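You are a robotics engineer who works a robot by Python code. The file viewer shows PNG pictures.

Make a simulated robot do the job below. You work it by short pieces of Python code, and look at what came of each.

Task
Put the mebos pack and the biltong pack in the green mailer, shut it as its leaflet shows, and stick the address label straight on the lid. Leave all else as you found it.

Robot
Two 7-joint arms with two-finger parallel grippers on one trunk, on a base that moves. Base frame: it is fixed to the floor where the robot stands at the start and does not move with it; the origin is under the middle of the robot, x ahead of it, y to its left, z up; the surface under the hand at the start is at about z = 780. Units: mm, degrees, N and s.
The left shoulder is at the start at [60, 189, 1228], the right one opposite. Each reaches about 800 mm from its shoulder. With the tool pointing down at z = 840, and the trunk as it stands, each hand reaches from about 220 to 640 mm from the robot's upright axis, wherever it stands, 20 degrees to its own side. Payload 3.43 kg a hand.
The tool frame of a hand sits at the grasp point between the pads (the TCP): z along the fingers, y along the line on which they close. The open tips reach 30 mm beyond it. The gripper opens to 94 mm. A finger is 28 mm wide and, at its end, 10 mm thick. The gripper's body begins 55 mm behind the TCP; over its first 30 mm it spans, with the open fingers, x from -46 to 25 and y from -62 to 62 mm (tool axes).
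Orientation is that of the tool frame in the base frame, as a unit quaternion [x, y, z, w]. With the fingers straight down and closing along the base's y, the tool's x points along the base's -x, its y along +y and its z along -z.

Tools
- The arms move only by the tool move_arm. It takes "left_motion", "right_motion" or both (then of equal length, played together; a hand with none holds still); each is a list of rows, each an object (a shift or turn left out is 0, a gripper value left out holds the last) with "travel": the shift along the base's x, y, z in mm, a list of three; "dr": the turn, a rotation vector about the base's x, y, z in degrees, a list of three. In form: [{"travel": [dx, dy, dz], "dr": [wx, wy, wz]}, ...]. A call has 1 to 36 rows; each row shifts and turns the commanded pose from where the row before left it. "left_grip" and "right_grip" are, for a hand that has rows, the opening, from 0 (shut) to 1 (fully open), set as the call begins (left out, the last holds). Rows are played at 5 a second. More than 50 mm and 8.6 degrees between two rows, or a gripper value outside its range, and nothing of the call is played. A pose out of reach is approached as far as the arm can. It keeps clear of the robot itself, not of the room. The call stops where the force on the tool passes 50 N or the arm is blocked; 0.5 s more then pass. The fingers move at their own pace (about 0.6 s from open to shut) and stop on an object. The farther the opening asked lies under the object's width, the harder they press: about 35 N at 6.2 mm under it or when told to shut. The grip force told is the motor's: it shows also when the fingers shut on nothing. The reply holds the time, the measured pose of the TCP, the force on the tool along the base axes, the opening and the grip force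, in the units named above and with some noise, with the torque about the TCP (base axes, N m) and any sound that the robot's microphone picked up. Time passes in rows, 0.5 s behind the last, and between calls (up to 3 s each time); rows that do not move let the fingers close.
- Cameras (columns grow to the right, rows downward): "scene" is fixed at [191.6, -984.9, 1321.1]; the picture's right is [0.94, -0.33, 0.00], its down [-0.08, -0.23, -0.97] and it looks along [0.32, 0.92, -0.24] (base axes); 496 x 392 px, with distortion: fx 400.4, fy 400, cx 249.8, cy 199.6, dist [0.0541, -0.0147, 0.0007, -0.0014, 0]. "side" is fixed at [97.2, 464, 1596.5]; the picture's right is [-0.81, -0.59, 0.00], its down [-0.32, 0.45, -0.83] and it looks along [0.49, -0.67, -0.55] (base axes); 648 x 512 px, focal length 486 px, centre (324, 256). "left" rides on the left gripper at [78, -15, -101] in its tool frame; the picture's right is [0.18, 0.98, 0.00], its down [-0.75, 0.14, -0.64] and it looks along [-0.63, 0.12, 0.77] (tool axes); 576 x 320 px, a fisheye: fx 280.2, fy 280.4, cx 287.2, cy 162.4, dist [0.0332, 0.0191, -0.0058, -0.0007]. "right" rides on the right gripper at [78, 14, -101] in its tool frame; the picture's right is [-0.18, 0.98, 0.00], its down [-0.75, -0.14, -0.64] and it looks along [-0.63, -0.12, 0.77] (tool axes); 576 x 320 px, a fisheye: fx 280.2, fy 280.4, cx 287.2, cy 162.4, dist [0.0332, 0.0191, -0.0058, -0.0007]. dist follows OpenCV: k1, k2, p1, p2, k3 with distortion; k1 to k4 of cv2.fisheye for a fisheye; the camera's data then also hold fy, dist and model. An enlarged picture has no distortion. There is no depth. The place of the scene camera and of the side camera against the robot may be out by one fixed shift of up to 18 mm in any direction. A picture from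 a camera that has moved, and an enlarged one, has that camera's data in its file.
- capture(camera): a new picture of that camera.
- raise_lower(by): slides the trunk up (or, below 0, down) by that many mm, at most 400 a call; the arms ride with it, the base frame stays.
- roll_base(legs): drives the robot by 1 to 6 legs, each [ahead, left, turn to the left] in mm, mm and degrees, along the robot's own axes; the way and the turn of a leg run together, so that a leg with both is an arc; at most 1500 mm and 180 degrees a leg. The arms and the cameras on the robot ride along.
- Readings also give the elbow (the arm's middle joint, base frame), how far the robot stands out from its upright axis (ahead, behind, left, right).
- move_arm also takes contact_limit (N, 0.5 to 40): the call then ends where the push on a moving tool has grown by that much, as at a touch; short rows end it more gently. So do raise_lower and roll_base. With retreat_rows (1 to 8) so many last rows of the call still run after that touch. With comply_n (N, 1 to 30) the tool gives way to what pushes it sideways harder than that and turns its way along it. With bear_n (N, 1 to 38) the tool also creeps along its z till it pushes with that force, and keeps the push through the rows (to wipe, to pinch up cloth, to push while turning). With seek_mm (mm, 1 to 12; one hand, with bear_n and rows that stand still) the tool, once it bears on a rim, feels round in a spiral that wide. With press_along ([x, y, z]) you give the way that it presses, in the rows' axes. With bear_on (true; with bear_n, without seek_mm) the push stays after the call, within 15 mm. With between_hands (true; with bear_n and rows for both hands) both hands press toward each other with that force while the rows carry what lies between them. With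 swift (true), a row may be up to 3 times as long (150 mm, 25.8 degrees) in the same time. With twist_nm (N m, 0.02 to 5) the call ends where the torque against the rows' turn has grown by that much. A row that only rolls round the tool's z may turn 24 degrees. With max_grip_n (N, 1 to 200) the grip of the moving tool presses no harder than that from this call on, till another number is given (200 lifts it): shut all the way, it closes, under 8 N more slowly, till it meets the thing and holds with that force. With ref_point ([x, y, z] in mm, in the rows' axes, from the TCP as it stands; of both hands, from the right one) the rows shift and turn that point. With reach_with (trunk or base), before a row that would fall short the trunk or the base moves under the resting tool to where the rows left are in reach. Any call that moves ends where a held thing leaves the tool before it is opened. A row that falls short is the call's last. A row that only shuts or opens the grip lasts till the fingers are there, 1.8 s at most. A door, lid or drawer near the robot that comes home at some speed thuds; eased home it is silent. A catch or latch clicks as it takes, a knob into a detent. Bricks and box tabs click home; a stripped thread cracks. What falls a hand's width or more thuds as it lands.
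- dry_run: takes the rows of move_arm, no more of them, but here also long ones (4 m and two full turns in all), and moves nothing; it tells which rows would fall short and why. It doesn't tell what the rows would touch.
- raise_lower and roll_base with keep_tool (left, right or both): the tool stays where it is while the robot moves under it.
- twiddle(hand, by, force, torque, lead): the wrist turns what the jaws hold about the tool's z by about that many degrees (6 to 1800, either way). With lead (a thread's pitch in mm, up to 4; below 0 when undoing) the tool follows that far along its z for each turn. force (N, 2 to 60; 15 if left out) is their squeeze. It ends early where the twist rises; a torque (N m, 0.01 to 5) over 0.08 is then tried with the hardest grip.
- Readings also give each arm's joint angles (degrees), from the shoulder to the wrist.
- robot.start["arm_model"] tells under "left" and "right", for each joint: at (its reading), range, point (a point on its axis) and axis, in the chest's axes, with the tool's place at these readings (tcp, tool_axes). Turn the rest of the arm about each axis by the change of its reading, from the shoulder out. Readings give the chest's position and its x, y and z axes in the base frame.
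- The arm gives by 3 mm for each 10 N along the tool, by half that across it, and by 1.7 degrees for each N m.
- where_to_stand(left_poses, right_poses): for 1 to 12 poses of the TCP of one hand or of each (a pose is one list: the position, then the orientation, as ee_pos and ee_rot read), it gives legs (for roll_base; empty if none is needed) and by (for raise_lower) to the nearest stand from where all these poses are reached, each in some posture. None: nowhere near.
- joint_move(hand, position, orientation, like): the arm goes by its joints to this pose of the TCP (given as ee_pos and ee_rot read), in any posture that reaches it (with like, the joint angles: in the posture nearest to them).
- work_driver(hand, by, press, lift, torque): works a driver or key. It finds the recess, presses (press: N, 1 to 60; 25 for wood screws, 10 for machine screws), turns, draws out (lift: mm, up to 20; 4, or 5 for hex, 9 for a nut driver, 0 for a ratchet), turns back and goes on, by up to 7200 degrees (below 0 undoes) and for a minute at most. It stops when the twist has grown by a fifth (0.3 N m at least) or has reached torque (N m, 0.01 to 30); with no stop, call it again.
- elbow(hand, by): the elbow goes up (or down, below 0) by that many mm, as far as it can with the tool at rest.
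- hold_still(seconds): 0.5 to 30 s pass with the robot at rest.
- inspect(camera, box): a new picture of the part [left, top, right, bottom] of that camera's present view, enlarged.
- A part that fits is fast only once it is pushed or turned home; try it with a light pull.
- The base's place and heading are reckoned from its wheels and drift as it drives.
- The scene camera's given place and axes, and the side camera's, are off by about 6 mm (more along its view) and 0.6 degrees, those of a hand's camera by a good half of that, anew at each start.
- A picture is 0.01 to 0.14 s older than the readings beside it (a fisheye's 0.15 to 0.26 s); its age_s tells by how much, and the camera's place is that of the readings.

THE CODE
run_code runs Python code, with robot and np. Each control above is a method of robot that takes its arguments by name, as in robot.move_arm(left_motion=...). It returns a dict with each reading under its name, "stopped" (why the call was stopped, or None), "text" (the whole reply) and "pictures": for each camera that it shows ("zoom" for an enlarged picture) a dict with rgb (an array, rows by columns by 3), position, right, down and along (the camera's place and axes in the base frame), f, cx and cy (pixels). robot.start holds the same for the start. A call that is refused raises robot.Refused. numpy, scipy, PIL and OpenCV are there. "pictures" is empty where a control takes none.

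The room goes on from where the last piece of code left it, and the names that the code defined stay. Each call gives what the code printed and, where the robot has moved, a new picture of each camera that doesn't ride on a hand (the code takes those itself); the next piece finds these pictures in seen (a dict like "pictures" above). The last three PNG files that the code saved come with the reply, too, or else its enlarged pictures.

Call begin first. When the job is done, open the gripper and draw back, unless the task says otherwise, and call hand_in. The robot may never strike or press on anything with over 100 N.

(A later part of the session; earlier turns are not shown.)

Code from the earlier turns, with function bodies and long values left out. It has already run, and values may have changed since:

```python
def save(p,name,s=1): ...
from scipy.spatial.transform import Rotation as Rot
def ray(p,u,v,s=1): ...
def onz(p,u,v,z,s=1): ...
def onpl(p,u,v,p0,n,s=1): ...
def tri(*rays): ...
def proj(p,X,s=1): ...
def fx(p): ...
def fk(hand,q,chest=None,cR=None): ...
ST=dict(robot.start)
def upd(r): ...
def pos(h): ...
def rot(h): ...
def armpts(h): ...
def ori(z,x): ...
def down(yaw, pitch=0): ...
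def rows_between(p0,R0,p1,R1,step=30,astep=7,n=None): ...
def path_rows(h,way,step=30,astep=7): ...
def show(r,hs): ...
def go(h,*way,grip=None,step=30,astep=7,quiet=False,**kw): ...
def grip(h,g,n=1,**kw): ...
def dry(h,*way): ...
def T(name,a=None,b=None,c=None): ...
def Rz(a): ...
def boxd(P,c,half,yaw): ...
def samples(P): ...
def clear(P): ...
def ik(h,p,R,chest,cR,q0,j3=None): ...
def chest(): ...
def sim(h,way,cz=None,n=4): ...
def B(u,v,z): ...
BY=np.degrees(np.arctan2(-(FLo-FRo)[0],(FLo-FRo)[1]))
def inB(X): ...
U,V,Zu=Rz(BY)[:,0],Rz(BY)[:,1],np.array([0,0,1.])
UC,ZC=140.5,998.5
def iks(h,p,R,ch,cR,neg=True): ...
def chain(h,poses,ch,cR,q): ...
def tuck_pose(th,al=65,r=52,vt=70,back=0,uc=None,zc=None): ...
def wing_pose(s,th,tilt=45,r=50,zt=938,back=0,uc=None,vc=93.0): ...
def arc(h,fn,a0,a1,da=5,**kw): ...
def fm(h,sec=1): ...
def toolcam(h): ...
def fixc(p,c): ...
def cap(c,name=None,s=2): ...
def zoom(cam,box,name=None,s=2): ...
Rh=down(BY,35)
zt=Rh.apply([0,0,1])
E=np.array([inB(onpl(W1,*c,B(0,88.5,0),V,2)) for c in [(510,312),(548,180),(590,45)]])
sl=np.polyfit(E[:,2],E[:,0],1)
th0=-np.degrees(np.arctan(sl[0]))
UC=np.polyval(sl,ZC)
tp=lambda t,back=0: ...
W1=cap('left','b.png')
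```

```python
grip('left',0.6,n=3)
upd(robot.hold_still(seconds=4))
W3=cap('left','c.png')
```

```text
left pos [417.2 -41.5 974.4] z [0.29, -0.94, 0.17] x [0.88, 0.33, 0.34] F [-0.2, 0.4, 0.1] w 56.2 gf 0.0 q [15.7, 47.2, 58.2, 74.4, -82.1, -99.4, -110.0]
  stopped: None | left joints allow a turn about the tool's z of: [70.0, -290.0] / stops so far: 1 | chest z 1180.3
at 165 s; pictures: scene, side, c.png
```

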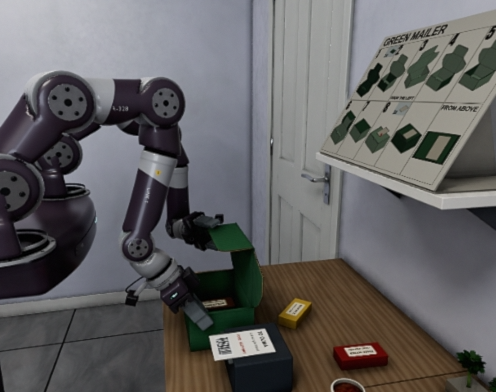

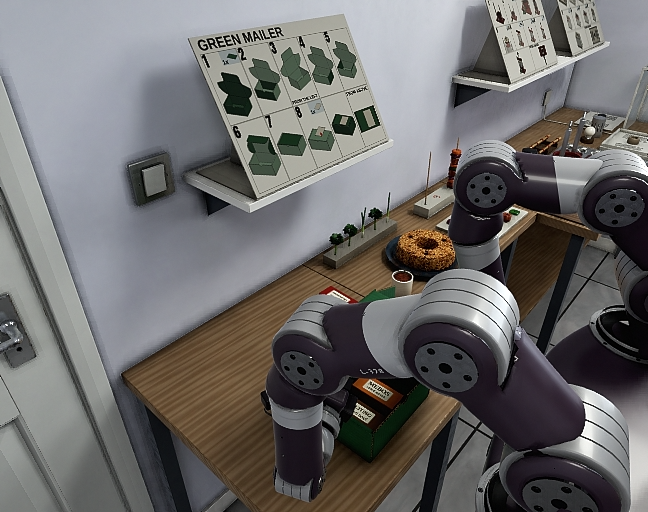

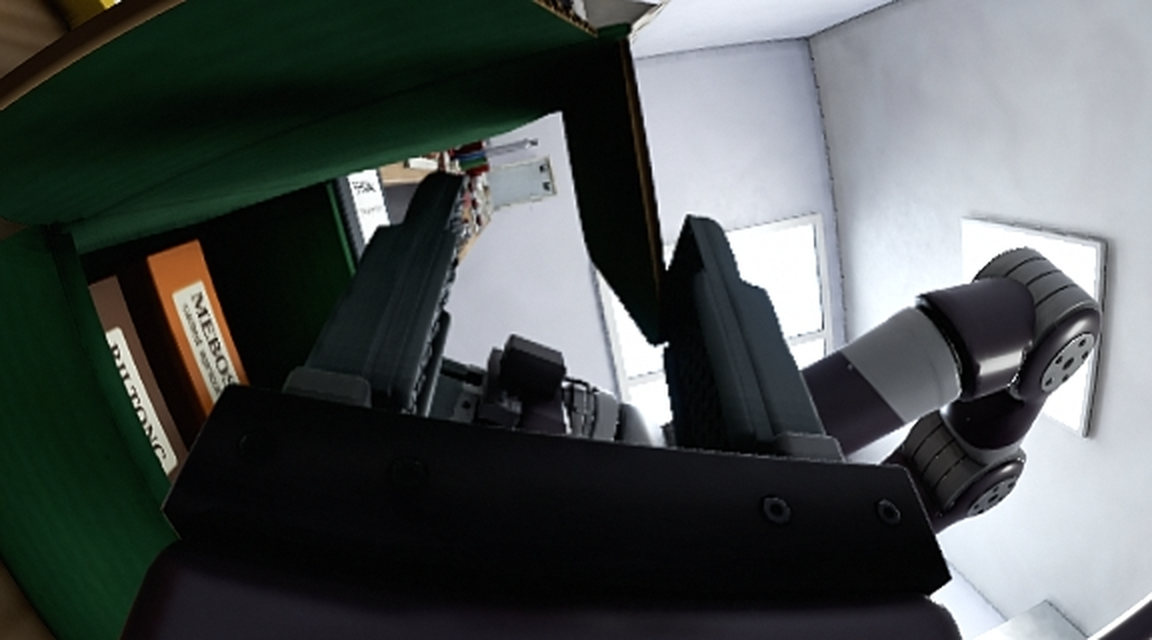

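```python
grip('left',0.8,n=3)
arc('left',tp,112,92,5)
upd(robot.hold_still(seconds=2))
W3=cap('left','c.png')
```

```text
left pos [417.  -41.6 974.4] z [0.29, -0.94, 0.17] x [0.88, 0.33, 0.34] F [-0.3, -0.3, -0.1] w 75.2 gf 0.0 q [15.7, 47.2, 58.2, 74.4, -82.1, -99.4, -110.0]
  stopped: None | left joints allow a turn about the tool's z of: [70.0, -290.0] / stops so far: 1 | chest z 1180.3
left pos [407.3 -41.8 995.1] z [0.3, -0.95, 0.0] x [0.95, 0.3, 0.02] F [-0.2, 0.8, -0.3] w 75.2 gf 0.1 q [16.5, 36.4, 56.5, 87.3, -82.3, -90.2, -91.5]
  stopped: None | left joints allow a turn about the tool's z of: [90.0, -270.0] / stops so far: 1 | chest z 1180.2
at 169 s; pictures: scene, side, c.png
```

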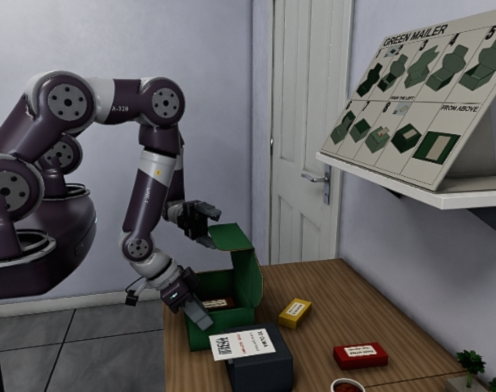

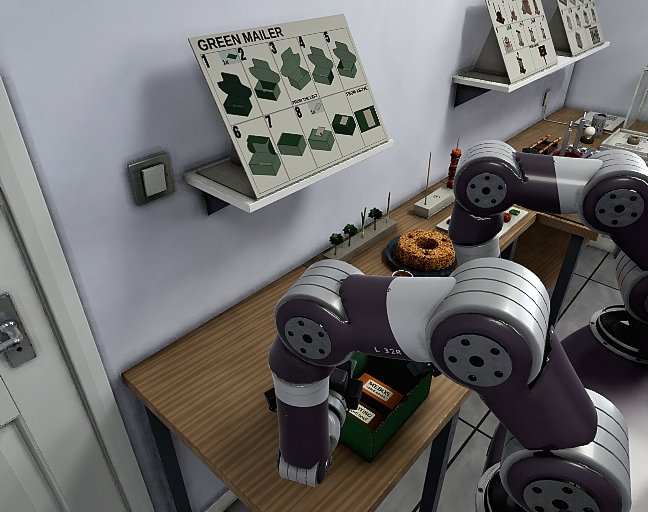

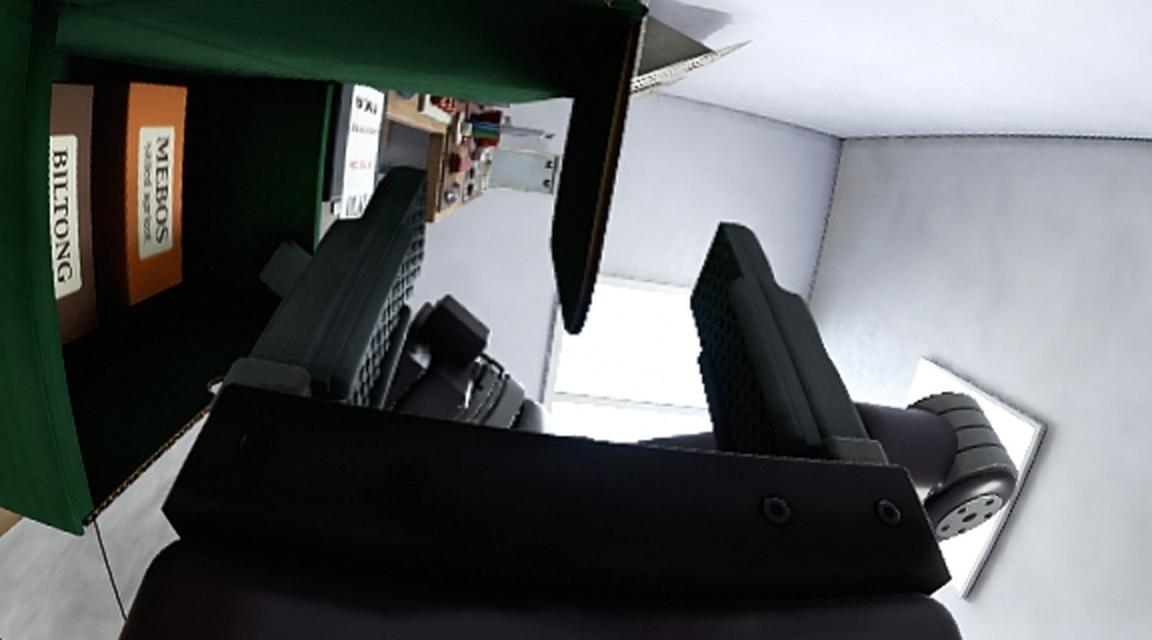

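```python
E=np.array([inB(onpl(W3,*c,B(0,87,0),V,2)) for c in [(581,322),(608,180),(638,22)]]); print(E)
print(90+np.degrees(np.arctan2(E[2,2]-E[0,2],E[2,0]-E[0,0])))
print('far crease',inB(onpl(W3,573,97,B(0,-88,0),V,2)),'far tip',inB(onpl(W3,552,243,B(0,-80,0),V,2)))
print('FL',inB(onz(W3,83,534,865,2)))
```

```text
[[ 67.8  87.  995.5]
 [100.5  87.  996.6]
 [136.6  87.  997.8]]
91.91087967930666
far crease [142.  -88.  994.7] far tip [ 64.6 -80.  994.6]
FL [ -4.5 107.8 865. ]
at 169 s; pictures: none, as the robot has not moved
```

```python
UC=136.5; ZC=997.5
tp=lambda t,back=0: tuck_pose(t,vt=68,r=52,back=back)
go('left',tp(92),step=5,contact_limit=5,quiet=True)
grip('left',0,n=5,max_grip_n=15)
arc('left',tp,92,38,4); print(fm('left'),ST['right_force'])
arc('left',tp,38,58,4,quiet=True)
grip('left',0.8,n=4)
arc('left',tp,58,68,5,quiet=True)
upd(robot.hold_still(seconds=2))
W3=cap('left','c.png')
```

```text
left pos [409.4 -31.2 997.8] z [0.32, -0.95, 0.01] x [0.95, 0.32, 0.03] F [-0.3, 0.1, 0.3] w 2.0 gf 15.6 q [18.3, 36.7, 56.4, 86.6, -83.6, -90.9, -91.6]
  stopped: None | left joints allow a turn about the tool's z of: [90.0, -270.0] / stops so far: 1 | chest z 1180.3
left pos [ 437.5  -35.5 1048.1] z [0.16, -0.93, -0.32] x [0.62, 0.35, -0.71] F [0.3, 1.7, 5.8] w 2.4 gf 16.1 q [15.3, 26.5, 37.3, 98.7, -94.8, -71.9, -23.4]
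  stopped: None | left joints allow a turn about the tool's z of: [160.0, -200.0] / stops so far: 1 | chest z 1180.3
(array([-0. ,  2.8,  6.4]), [-0.14, -0.358, 0.14], 2.4) [0.5, -1.4, -0.3]
left pos [ 419.7  -32.7 1032.5] z [0.26, -0.94, -0.23] x [0.81, 0.34, -0.48] F [-0.3, -0.8, 0.4] w 75.0 gf 0.0 q [16.8, 26.9, 45.2, 99.7, -86.9, -75.9, -52.2]
  stopped: None | left joints allow a turn about the tool's z of: [130.0, -230.0] / stops so far: 1 | chest z 1187.1
at 186 s; pictures: scene, side, c.png
```

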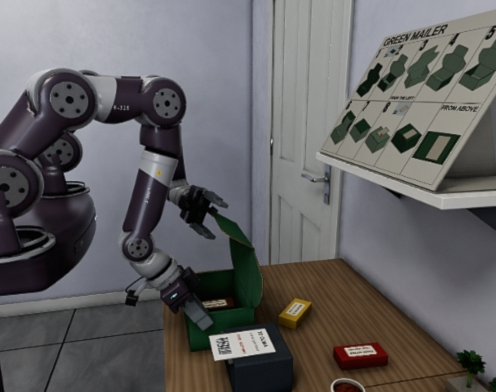

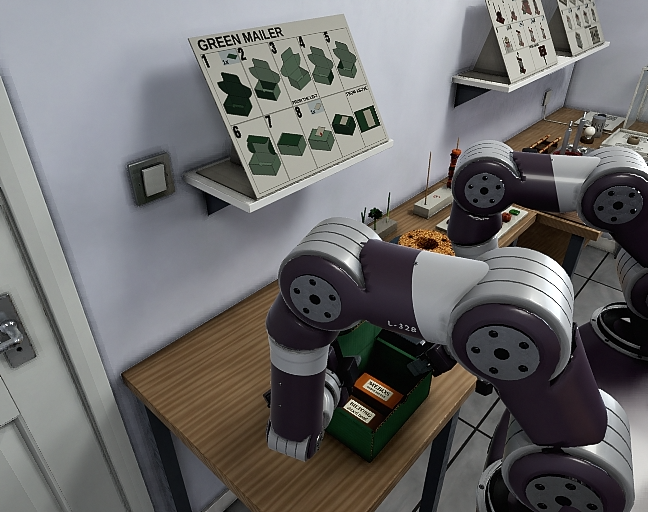

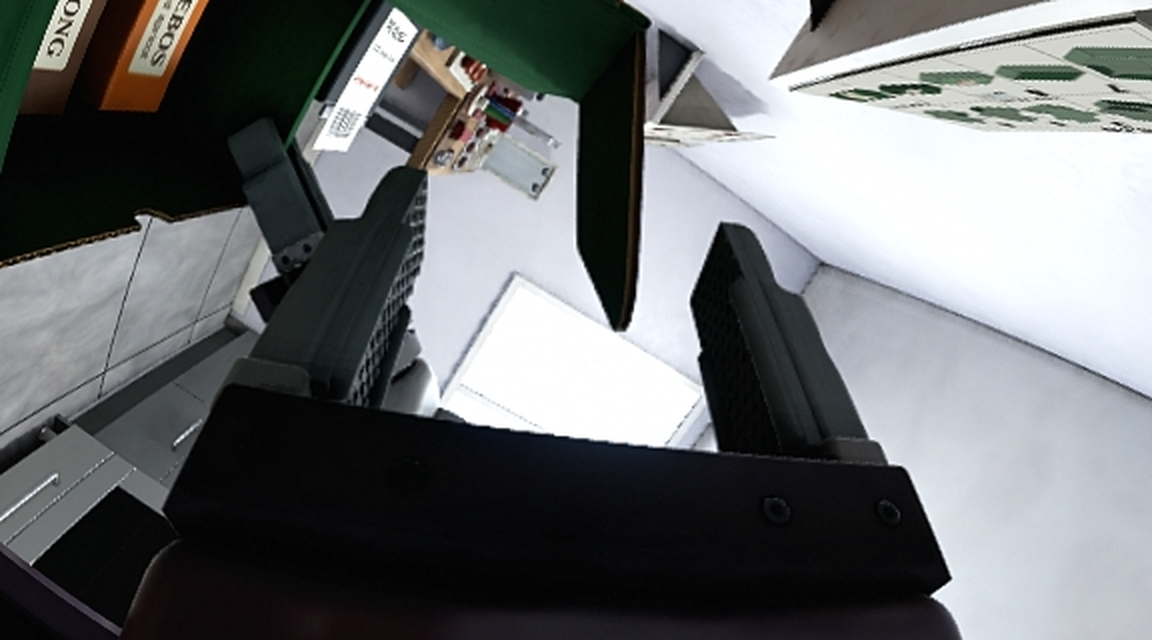

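```python
E=np.array([inB(onpl(W3,*c,B(0,87,0),V,2)) for c in [(625,322),(635,180),(641,35)]]); print(E)
print(90+np.degrees(np.arctan2(E[2,2]-E[0,2],E[2,0]-E[0,0])))
HU,HZ=135.5,864.
def lidrot(pose,phi):
    Rl=Rot.from_rotvec(-V*np.radians(phi)); h0=B(HU,0,HZ)
    return h0+Rl.apply(pose[0]-h0),Rl*pose[1]
def wp(s,th,phi=0,back=0,tilt=45): return lidrot(wing_pose(s,th,tilt,r=49,zt=942,back=back,uc=HU),phi)
ch,cR=chest()
for du,dz in ((0,0),(-100,0),(-100,-60),(-160,-60)):
    c=ch+du*U+dz*Zu
    print('du',du,dz)
    q=ik('left',*wp(1,0),c,cR,np.array([13,46,20,83,-129,-54,37.]),20)[0]
    for a,b in [(0,0),(45,0),(70,0),(95,0),(95,20),(95,40)]:
        q,e=ik('left',*wp(1,a,b),c,cR,q,20); P=fk('left',q,c,cR)[0]; print('  ',a,b,q,round(e),'wrist',inB(P[5])-[inB(c)[0],0,0],'elbow',inB(P[3])-[inB(c)[0],0,0])
```

```text
[[  74.1   87.  1031.8]
 [ 104.4   87.  1014.8]
 [ 134.4   87.   997.2]]
60.19251150861059
du 0 0
   0 0 [  15.1   46.8   20.    83.5 -126.9  -58.4   34. ] 0 wrist [ 481.4  308.1 1108.2] elbow [ 323.5  265.2 1326.3]
   45 0 [ 10.9  35.3  20.  124.7 -55.9 -45.   -0.1] 0 wrist [ 329.3  245.1 1108.2] elbow [ 295.3  238.8 1378.7]
   70 0 [ -6.8  34.9  20.  136.1 -11.3 -55.8  -3.1] 0 wrist [ 279.3  166.6 1108.2] elbow [ 296.9  164.8 1380.3]
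   95 0 [-29.6  34.8  20.  132.5  30.9 -51.2   5.2] 0 wrist [ 267.2   74.2 1108.2] elbow [ 267.1   74.6 1380.9]
   95 20 [-40.5  58.7  20.  133.8  39.3 -89.5  23.9] 0 wrist [ 196.6   74.2 1020.2] elbow [ 284.9   -0.6 1267.1]
   95 40 [ -49.1   82.2   20.   118.3   56.7 -109.    36.1] 0 wrist [160.3  74.2 913.3] elbow [ 258.   -37.9 1141.9]
du -100 0
   0 0 [  12.3   62.2   20.    46.  -133.3  -71.4   54. ] 0 wrist [ 581.4  308.1 1108.2] elbow [ 353.1  257.7 1248.4]
   45 0 [  7.9  40.7  20.  101.3 -71.7 -36.5  24.4] 0 wrist [ 429.3  245.1 1108.2] elbow [ 314.2  229.  1354.9]
   70 0 [ -4.7  37.2  20.  114.3 -18.2 -36.8   3.6] 0 wrist [ 379.3  166.6 1108.2] elbow [ 305.2  172.8 1370.5]
   95 0 [-21.   37.7  20.  112.3  31.6 -36.2  -7.5] 0 wrist [ 367.2   74.2 1108.2] elbow [ 291.2  103.5 1368.4]
   95 20 [-26.4  53.9  20.  118.5  28.1 -75.8   8.2] 0 wrist [ 296.6   74.2 1020.2] elbow [ 318.1   63.9 1291.8]
   95 40 [ -30.3   75.8   20.   107.3   34.8 -104.1   16.1] 0 wrist [260.3  74.2 913.3] elbow [ 324.2   37.3 1175.8]
du -100 -60
   0 0 [  12.3   54.5   20.    48.9 -134.4  -74.8   57.6] 0 wrist [ 581.4  308.1 1108.2] elbow [ 342.4  255.4 1228.3]
   45 0 [  7.9  30.9  20.  103.4 -82.4 -34.7  37.5] 0 wrist [ 429.3  245.1 1108.2] elbow [ 282.1  224.5 1336.7]
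   70 0 [ -4.7  25.9  20.  116.5 -23.2 -28.3   9.6] 0 wrist [ 379.3  166.6 1108.2] elbow [ 264.8  176.  1355.5]
   95 0 [-21.   26.7  20.  114.4  39.7 -29.  -17.1] 0 wrist [ 367.2   74.3 1108.2] elbow [ 254.6  117.5 1352.8]
   95 20 [-26.5  41.2  20.  124.9  29.  -70.2   5.1] 0 wrist [ 296.6   74.2 1020.2] elbow [ 291.3   77.2 1292.8]
   95 40 [ -30.4   64.4   20.   117.8   34.7 -103.4   15.6] 0 wrist [260.3  74.2 913.3] elbow [ 321.    39.2 1176.9]
du -160 -60
   0 0 [  11.1   91.4  -11.5   19.2 -136.1  -91.1   75.6] 1 wrist [ 640.   307.9 1108.3] elbow [ 372.7  254.9 1117. ]
   45 0 [  6.8  37.7  20.   86.9 -95.7 -34.   54.7] 0 wrist [ 489.3  245.1 1108.2] elbow [ 305.6  222.9 1308.5]
   70 0 [ -4.   31.6  20.  101.5 -34.3 -20.3  21. ] 0 wrist [ 439.3  166.6 1108.2] elbow [ 286.5  177.2 1333.8]
   95 0 [-17.9  32.2  20.  100.1  47.8 -21.7 -29.2] 0 wrist [ 427.2   74.3 1108.2] elbow [ 278.2  122.2 1331.5]
   95 20 [-21.7  42.5  20.  112.7  26.6 -60.7  -0.5] 0 wrist [ 356.6   74.2 1020.2] elbow [ 303.5   95.5 1286.8]
   95 40 [-24.3  62.8  20.  107.7  27.7 -94.2   8. ] 0 wrist [320.3  74.2 913.3] elbow [ 334.2   68.3 1185.6]
at 186 s; pictures: none, as the robot has not moved
```

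```python
go('left',tp(68,back=70),step=20,quiet=True)
grip('right',0.4,n=3)
go('right',(B(36,-99.5,843)-110*zt,Rh),step=20,quiet=True)
def go2(wl,wr,step=30,astep=7,quiet=False,gl=None,gr=None,dryrun=False,**kw):
    pl,Rl,pr,Rr=pos('left'),rot('left'),pos('right'),rot('right'); RL=[];RR=[]
    for a,b in zip(wl,wr):
        n=1 if dryrun else max(len(rows_between(pl,Rl,a[0],a[1],step,astep)),len(rows_between(pr,Rr,b[0],b[1],step,astep)))
        RL+=rows_between(pl,Rl,a[0],a[1],n=n); RR+=rows_between(pr,Rr,b[0],b[1],n=n)
        pl,Rl,pr,Rr=np.array(a[0],float),a[1],np.array(b[0],float),b[1]
    if dryrun:
        r=robot.dry_run(left_motion=RL,right_motion=RR); print(r['text']); return r
    for i in range(0,len(RL),36):
        a=dict(left_motion=RL[i:i+36],right_motion=RR[i:i+36])
        if gl is not None: a['left_grip']=gl
        if gr is not None: a['right_grip']=gr
        r=upd(robot.move_arm(**a,**kw))
        if r['stopped']: break
    if not quiet or r['stopped']: show(r,['left','right'])
    return r
go2([(B(120,240,1060),wp(1,15)[1])],[(B(30,-200,1000),wp(-1,45)[1])],gl=0.6,gr=0.6,quiet=True)
go2([(B(135,240,1040),wp(1,0)[1])],[(B(135,-250,1040),wp(-1,0)[1])])
r=upd(robot.roll_base(legs=[[-125,0,0]])); print(r['robot x, y, heading'],r['stopped'])
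r=upd(robot.raise_lower(by=-30)); show(r,['left','right'])
```

```text
right pos [ 334.7 -222.   867.6] z [0.57, -0.06, -0.82] x [-0.81, 0.1, -0.57] F [0.5, -0.9, -0.5] w 37.3 gf 0.1 q [-23.9, 39.5, 40.1, 119.8, 16.9, -53.1, 10.1]
  stopped: None | right joints allow a turn about the tool's z of: [160.0, -180.0] / stops so far: 1 | chest z 1187.1
left pos [ 489.5  104.2 1042.3] z [-0.08, -0.7, -0.71] x [0.08, 0.7, -0.71] F [-0.4, 0.6, -0.5] w 56.1 gf 0.1 q [24.7, 41.0, 14.8, 81.7, -137.1, -71.1, 40.3]
right pos [ 433.2 -384.6 1042.9] z [0.08, 0.7, -0.71] x [-0.08, -0.7, -0.71] F [-0.4, 0.2, 0.6] w 56.0 gf 0.1 q [26.6, 49.8, -1.8, 90.2, -138.2, -71.5, 38.7]
  stopped: None | left joints allow a turn about the tool's z of: [210.0, -130.0] / right joints allow a turn about the tool's z of: [130.0, -210.0] / stops so far: 1 | chest z 1184.0
[-140.9, -61.2, -6.3] None
left pos [ 367.1  118.8 1011.4] z [-0.08, -0.7, -0.71] x [0.08, 0.7, -0.71] F [0.5, 0.4, 0.9] w 56.1 gf 0.1 q [24.7, 41.2, 14.3, 82.0, -137.1, -71.1, 40.2]
right pos [ 311.  -369.3 1010.7] z [0.08, 0.7, -0.71] x [-0.08, -0.7, -0.71] F [-0.7, 0.1, 0.7] w 56.0 gf 0.0 q [26.7, 49.6, -1.4, 90.1, -138.2, -71.6, 38.7]
  stopped: None | stops so far: 1 | chest z 1152.7
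at 196 s; pictures: scene, side
```

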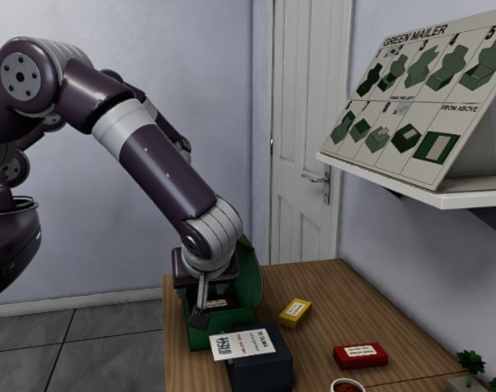

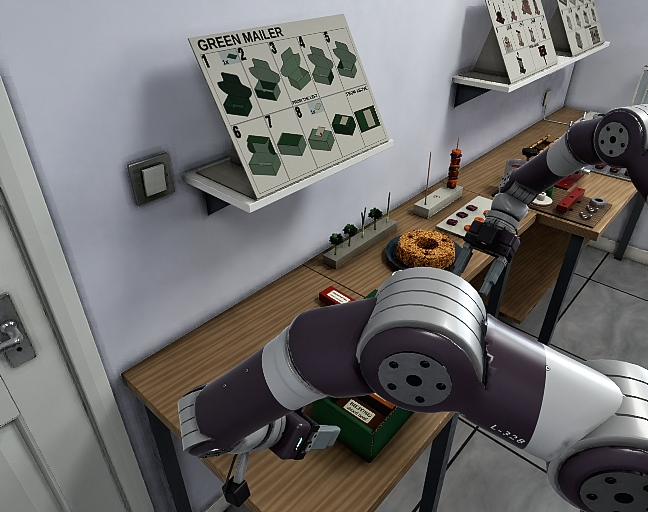

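```python
go2([(B(70,200,1010),wp(1,0,tilt=55)[1])],[(B(70,-200,1010),wp(-1,0,tilt=55)[1])],gl=1,gr=1)
upd(robot.hold_still(seconds=1))
XL=zoom('left',[190,0,390,200],'a.png',2); XR=zoom('right',[190,0,390,200],'b.png',2)
```

```text
left pos [ 419.6   71.9 1008.7] z [-0.07, -0.57, -0.82] x [0.09, 0.81, -0.57] F [0.0, -0.3, -1.2] w 94.2 gf 0.1 q [14.7, 45.4, 10.3, 74.1, -142.4, -65.7, 54.4]
right pos [ 372.8 -324.4 1012.9] z [0.06, 0.57, -0.82] x [-0.1, -0.81, -0.58] F [-0.2, 0.0, -0.5] w 93.8 gf 0.1 q [15.5, 51.7, -3.9, 83.1, -142.3, -65.3, 53.5]
  stopped: None | left joints allow a turn about the tool's z of: [230.0, -110.0] / right joints allow a turn about the tool's z of: [110.0, -220.0] / stops so far: 1 | chest z 1153.8
at 199 s; pictures: scene, side, a.png, b.png
```

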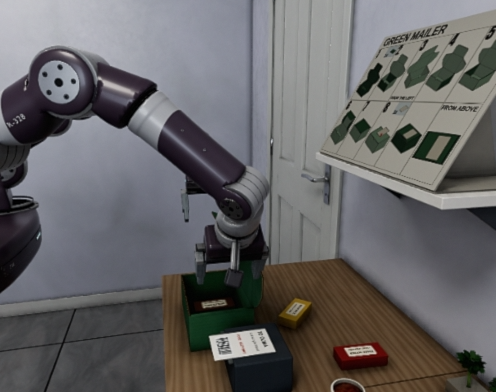

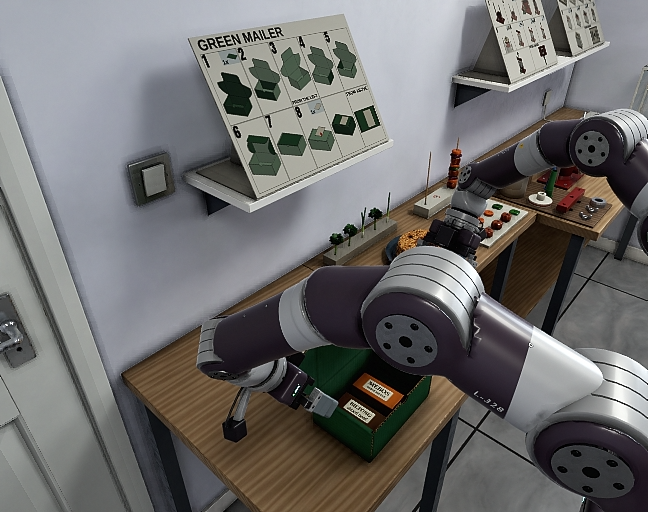

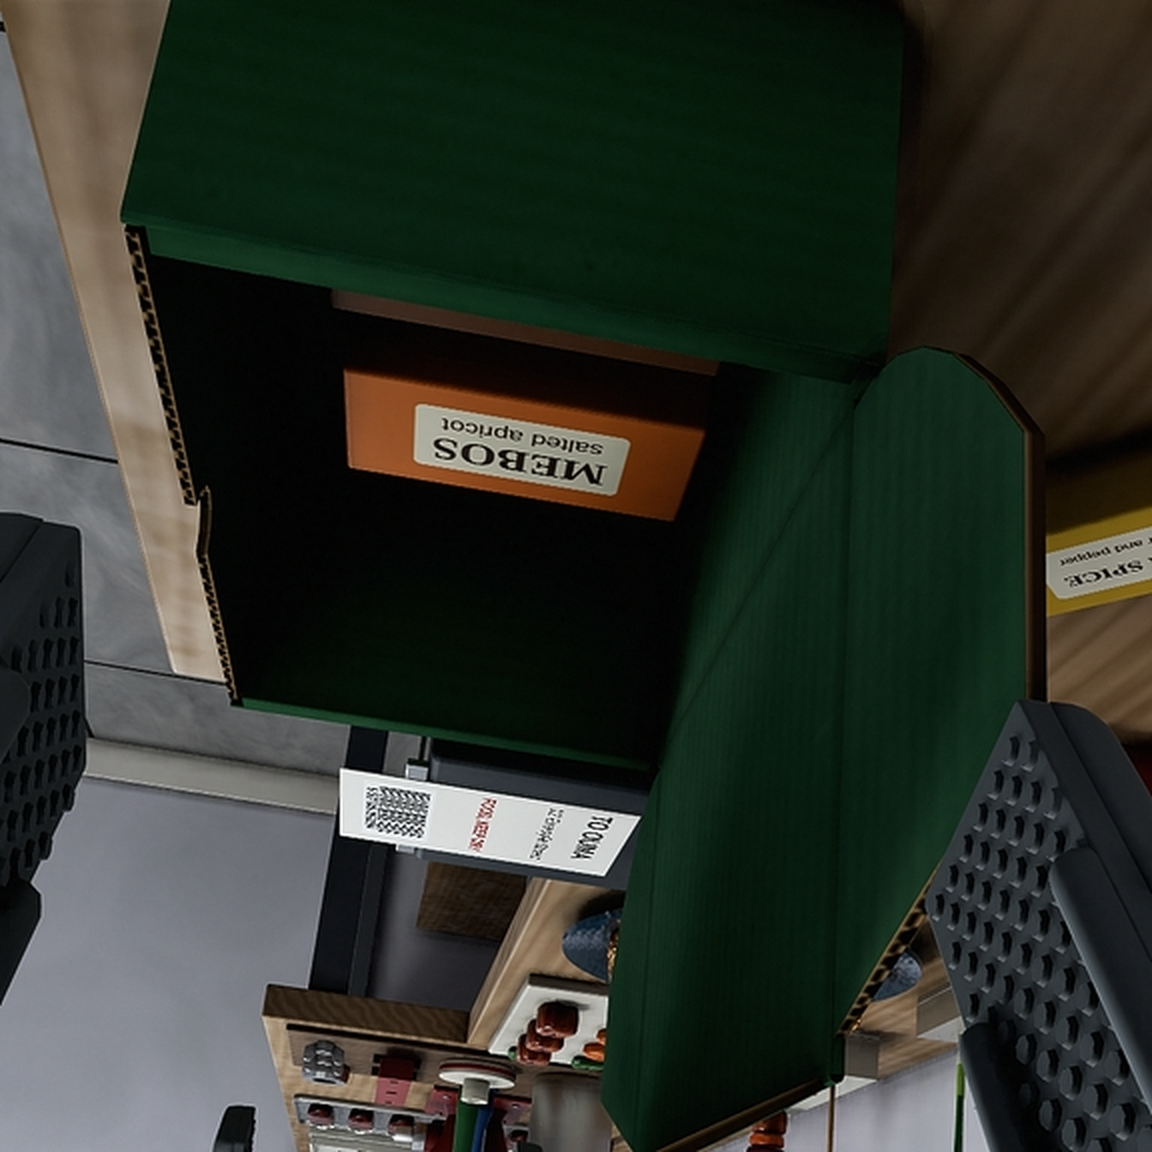

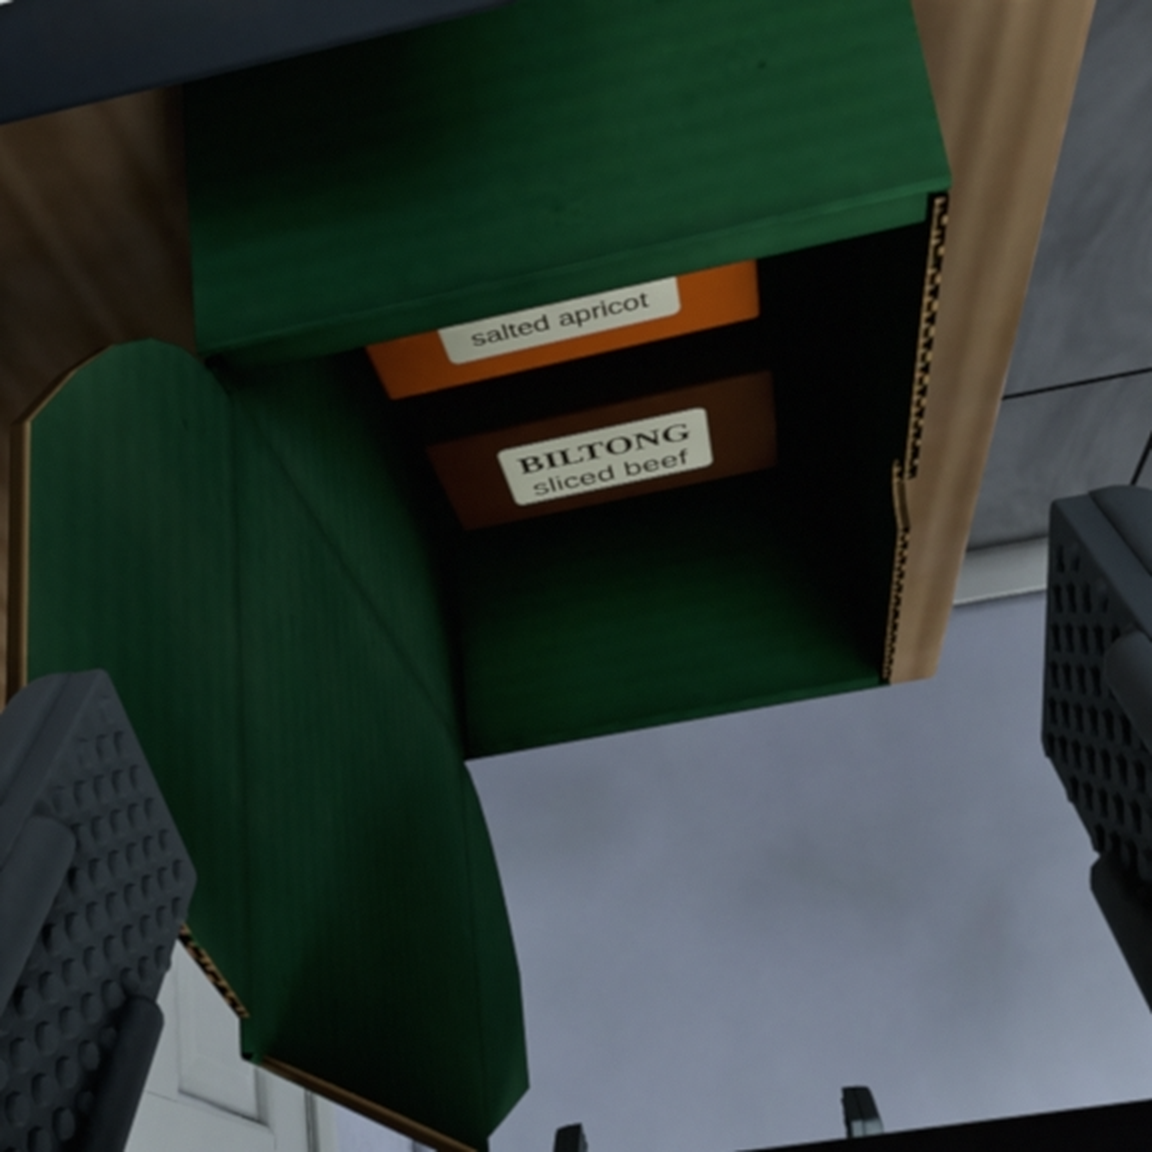

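```python
def TT(n,a,b):
    X,e=tri(ray(XL,*a,2),ray(XR,*b,2)); print(n,inB(X),e,'| L',inB(onz(XL,*a,865,2)),'R',inB(onz(XR,*b,865,2))); return X
cFL=TT('FL',(120,219),(891,686)); cFR=TT('FR',(229,706),(951,187))
cBL=TT('BL',(886,358),(464,761)); cBR=TT('BR',(655,771),(199,354))
for n,P,c,v in [('L hinge',XL,(856,405),93),('L wing root top',XL,(838,1034),93),('L lid top',XL,(835,1082),93),('L knee',XL,(1037,432),166),('L edge',XL,(1038,690),166),
 ('R hinge',XR,(230,395),-93),('R wing root top',XR,(246,1018),-93),('R lid top',XR,(248,1057),-93),('R knee',XR,(22,424),-166),('R edge',XR,(17,690),-166)]:
    print(n,inB(onpl(P,*c,B(0,v,0),V,2)))
```

```text
FL [ -9.5 103.8 863.7] [0.9, 0.9] | L [-10. 105. 865.] R [ -8. 100. 865.]
FR [  -4.7 -106.   863.7] [2.1, 2.1] | L [  -6.5 -104.4  865. ] R [  -2.1 -108.2  865. ]
BL [132.6 106.4 863.6] [0.3, 0.3] | L [131.7 108.1 865. ] R [132.3 103.4 865. ]
BR [ 136.2 -105.4  864.5] [1.7, 1.7] | L [ 134.1 -102.6  865. ] R [ 137.8 -105.1  865. ]
L hinge [131.4  93.  864.5]
L wing root top [134.4  93.  992.1]
L lid top [ 134.4   93.  1000.6]
L knee [133.2 166.  921.1]
L edge [133.8 166.  960.1]
R hinge [136.5 -93.  865.5]
R wing root top [140.  -93.  991.6]
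R lid top [140.1 -93.  998.6]
R knee [ 140.5 -166.   922.8]
R edge [ 141.6 -166.   962.6]
at 199 s; pictures: none, as the robot has not moved
```

```python
O=B(-7.1,-0.3,0); BY=-5.4; U,V=Rz(BY)[:,0],Rz(BY)[:,1]
HU,HZ=141.0,863.5
def wp(s,th,phi=-1.3,back=0,tilt=45): return lidrot(wing_pose(s,th,tilt,r=50,zt=941,back=back,uc=HU,vc=93.3),phi)
seq=[(0,-1.3,50),(0,-1.3,0)]+[(a,-1.3,0) for a in (20,40,60,80,94)]+[(94,b,0) for b in (10,20,30,38)]
go2([wp(1,*s) for s in seq],[wp(-1,*s) for s in seq],dryrun=True)
```

```text
every row is in reach
at 199 s; pictures: scene, side
```

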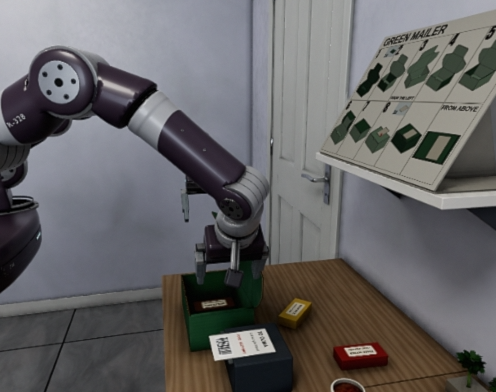

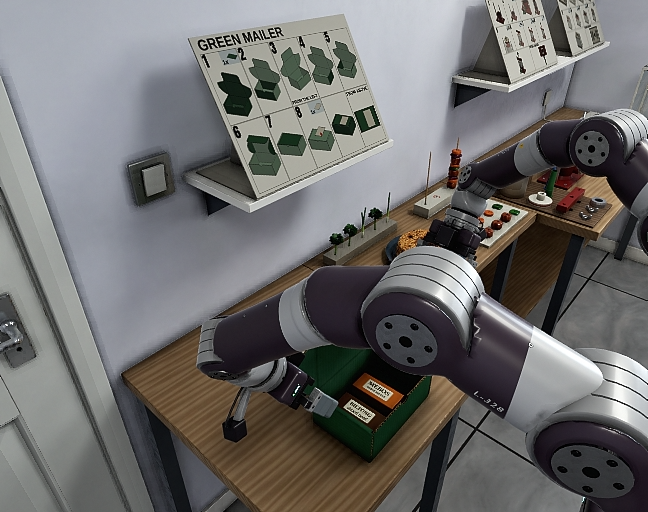

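```python
go2([wp(1,0,back=65)],[wp(-1,0,back=65)],gl=0.4,gr=0.4,step=20,quiet=True)
go2([wp(1,0)],[wp(-1,0)],step=10,contact_limit=4)
print(inB(pos('left')),inB(wp(1,0)[0]),inB(pos('right')),inB(wp(-1,0)[0]))
WL=cap('left','a.png'); WR=cap('right','b.png')
```

```text
left pos [477.9  33.  965.1] z [-0.08, -0.7, -0.71] x [0.05, 0.7, -0.71] F [-0.1, -0.2, -0.1] w 38.0 gf 0.0 q [12.6, 66.7, 4.7, 52.5, -134.1, -74.5, 58.5]
right pos [ 448.5 -295.8  962.6] z [0.05, 0.71, -0.71] x [-0.08, -0.7, -0.71] F [-0.2, 0.2, 0.7] w 37.8 gf 0.0 q [12.4, 76.1, -7.6, 52.2, -135.5, -77.9, 60.1]
  stopped: None | left joints allow a turn about the tool's z of: [230.0, -110.0] / right joints allow a turn about the tool's z of: [110.0, -230.0] / stops so far: 1 | chest z 1152.9
[142.6 165.8 965.1] [143.2 164.5 962.2] [ 144.3 -164.3  962.6] [ 143.2 -164.5  962.2]
at 204 s; pictures: scene, side, a.png, b.png
```

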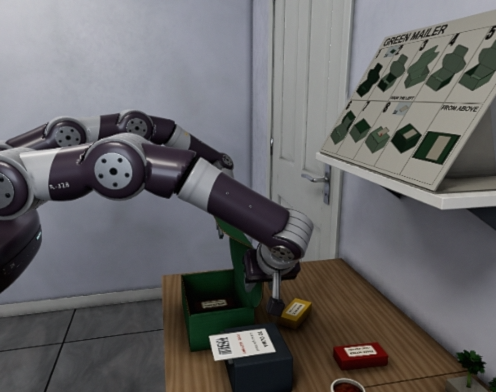

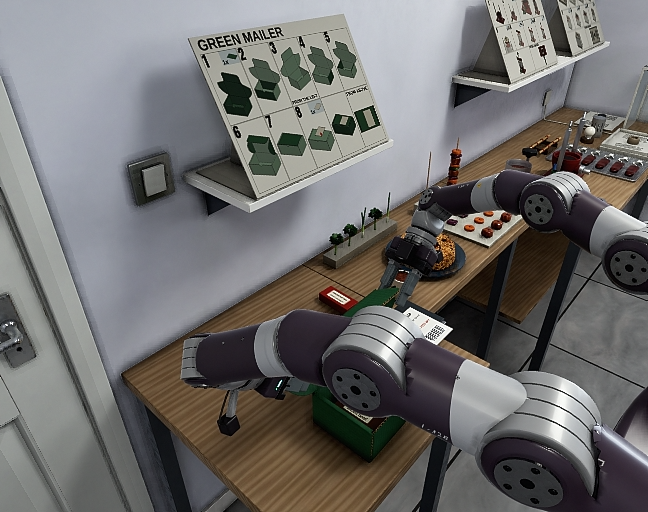

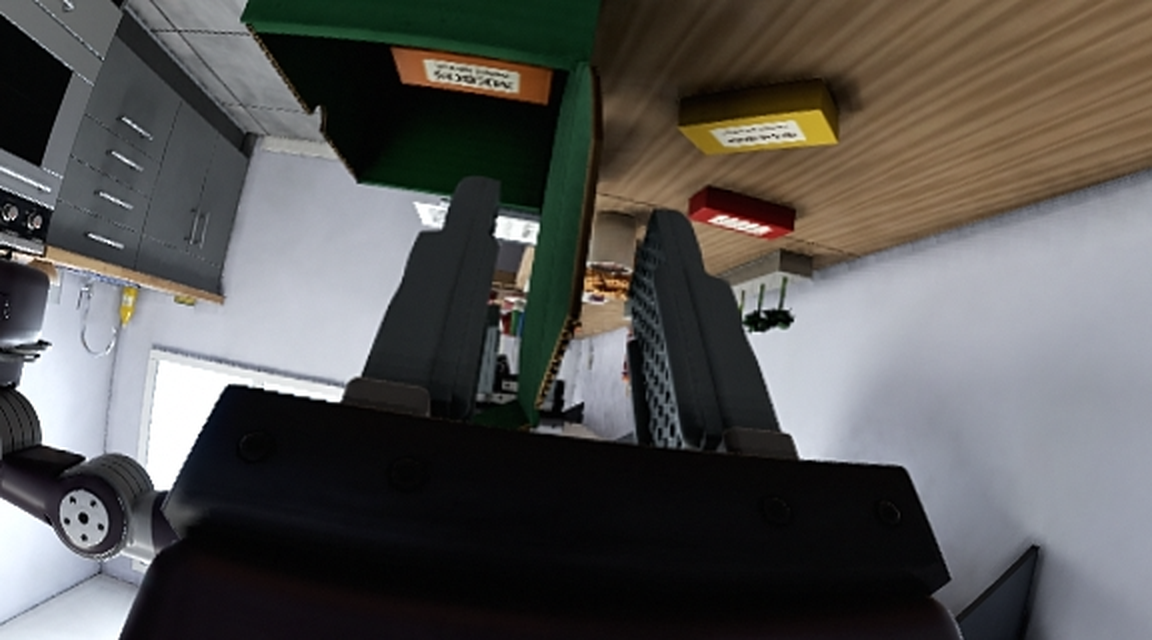

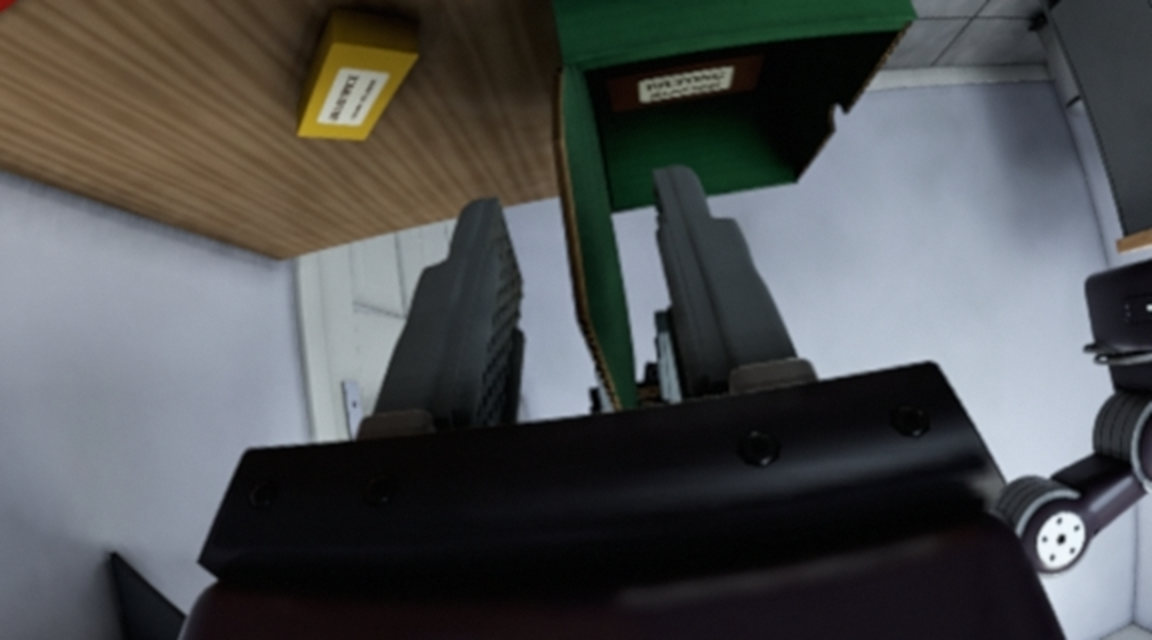

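```python
def avgpose(n=4):
    P={'left':[],'right':[]};Q={'left':[],'right':[]}
    for _ in range(n):
        upd(robot.hold_still(seconds=0.5))
        for h in P: P[h].append(pos(h)); Q[h].append(ST[h+'_ee_rot'])
    for h in P:
        ST[h+'_ee_pos']=np.mean(P[h],0); ST[h+'_ee_rot']=Rot.from_quat(Q[h]).mean().as_quat()
def rel2(wl,wr,gl=None,gr=None,step=25,astep=6,**kw):
    RL=[];RR=[]
    for i in range(len(wl)-1):
        n=max(len(rows_between(*wl[i],*wl[i+1],step,astep)),len(rows_between(*wr[i],*wr[i+1],step,astep)))
        RL+=rows_between(*wl[i],*wl[i+1],n=n); RR+=rows_between(*wr[i],*wr[i+1],n=n)
    a=dict(left_motion=RL,right_motion=RR)
    if gl is not None: a['left_grip']=gl
    if gr is not None: a['right_grip']=gr
    r=upd(robot.move_arm(**a,**kw))
    if r['stopped'] or 'out of reach' in r['text']: show(r,['left','right'])
    return r
def fm2():
    r=upd(robot.hold_still(seconds=1))
    for h in('left','right'): print('  ',h,inB(pos(h)),'F',np.array(r[h+'_force'])@Rz(BY),'M',np.round(np.array(r[h+'_moment'])@Rz(BY),2).tolist(),'w',r[h+'_gripper_width'])
avgpose(); go2([wp(1,0)],[wp(-1,0)],quiet=True); avgpose(); print(inB(pos('left')),inB(pos('right')))
Z=[{'travel':[0,0,0]}]*6
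upd(robot.move_arm(left_motion=Z,right_motion=Z,left_grip=0,right_grip=0,max_grip_n=18)); fm2()
A=np.linspace(0,50,14)
rel2([wp(1,a) for a in A],[wp(-1,a) for a in A]); fm2()
WL=cap('left','a.png'); WR=cap('right','b.png')
```

```text
[142.6 163.  961.6] [ 143.6 -163.4  959.9]
   left [142.3 163.1 961.4] F [-0.3  1.3  0.1] M [-0.03, -0.0, 0.01] w 6.3
   right [ 142.3 -164.3  961. ] F [-0.2 -0.6 -0.9] M [-0.01, -0.0, 0.02] w 6.5
   left [ 86.9 139.1 962.5] F [-0.2  1.6  0.3] M [0.02, 0.01, 0.03] w 6.3
   right [  87.9 -139.8  963.4] F [-0.5 -2.8 -0.9] M [-0.04, -0.0, -0.04] w 6.5
at 216 s; pictures: scene, side, a.png, b.png
```

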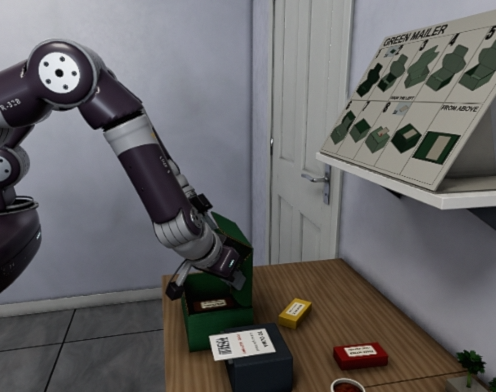

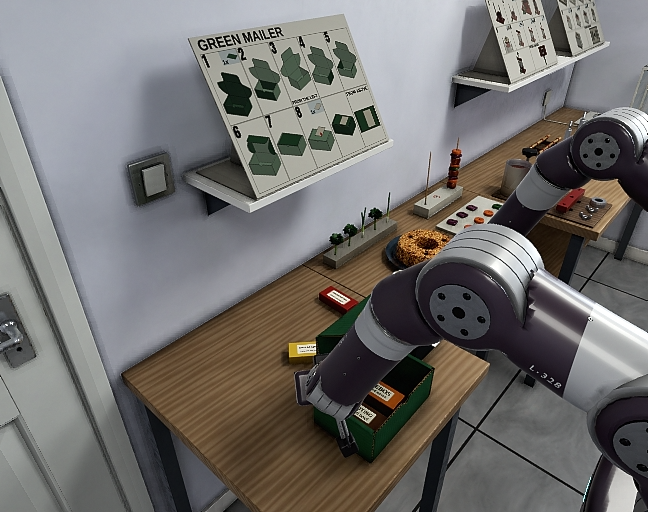

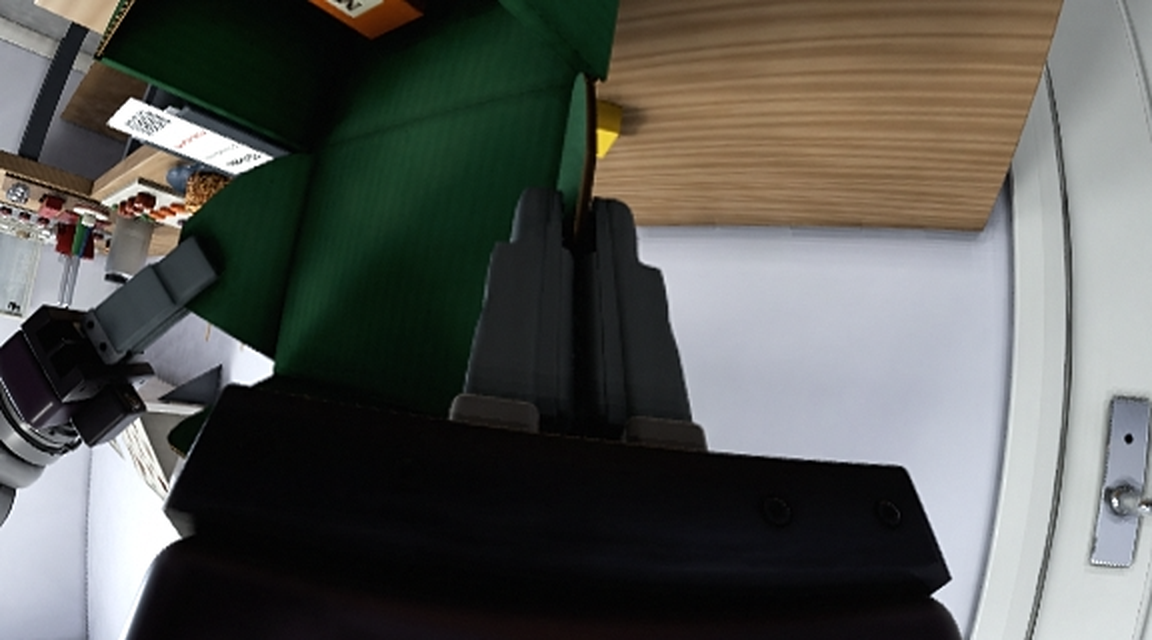

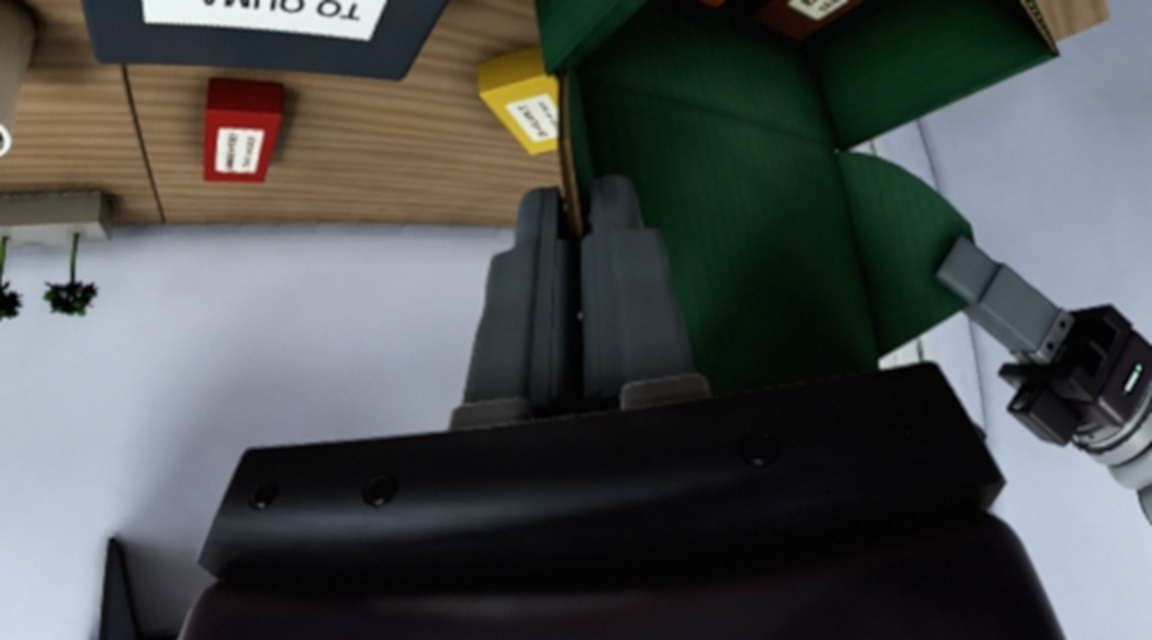

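```python
A=np.linspace(50,93,12)
rel2([wp(1,a) for a in A],[wp(-1,a) for a in A]); fm2()
print(inB(ST['left_elbow']),inB(ST['right_elbow']))
WL=zoom('left',[220,0,380,130],'a.png',1.5); WR=zoom('right',[200,0,360,130],'b.png',1.5)
```

```text
left [ 71.3  88.2 963.4] F [-0.3  1.9 -1.2] M [-0.04, -0.04, 0.01] w 6.3
   right [ 73.8 -88.6 964.5] F [ 0.2 -1.4  1.5] M [0.01, -0.03, -0.04] w 6.5
[-209.2  131.  1341.5] [-187.2 -111.2 1358. ]
at 220 s; pictures: scene, side, a.png, b.png
```

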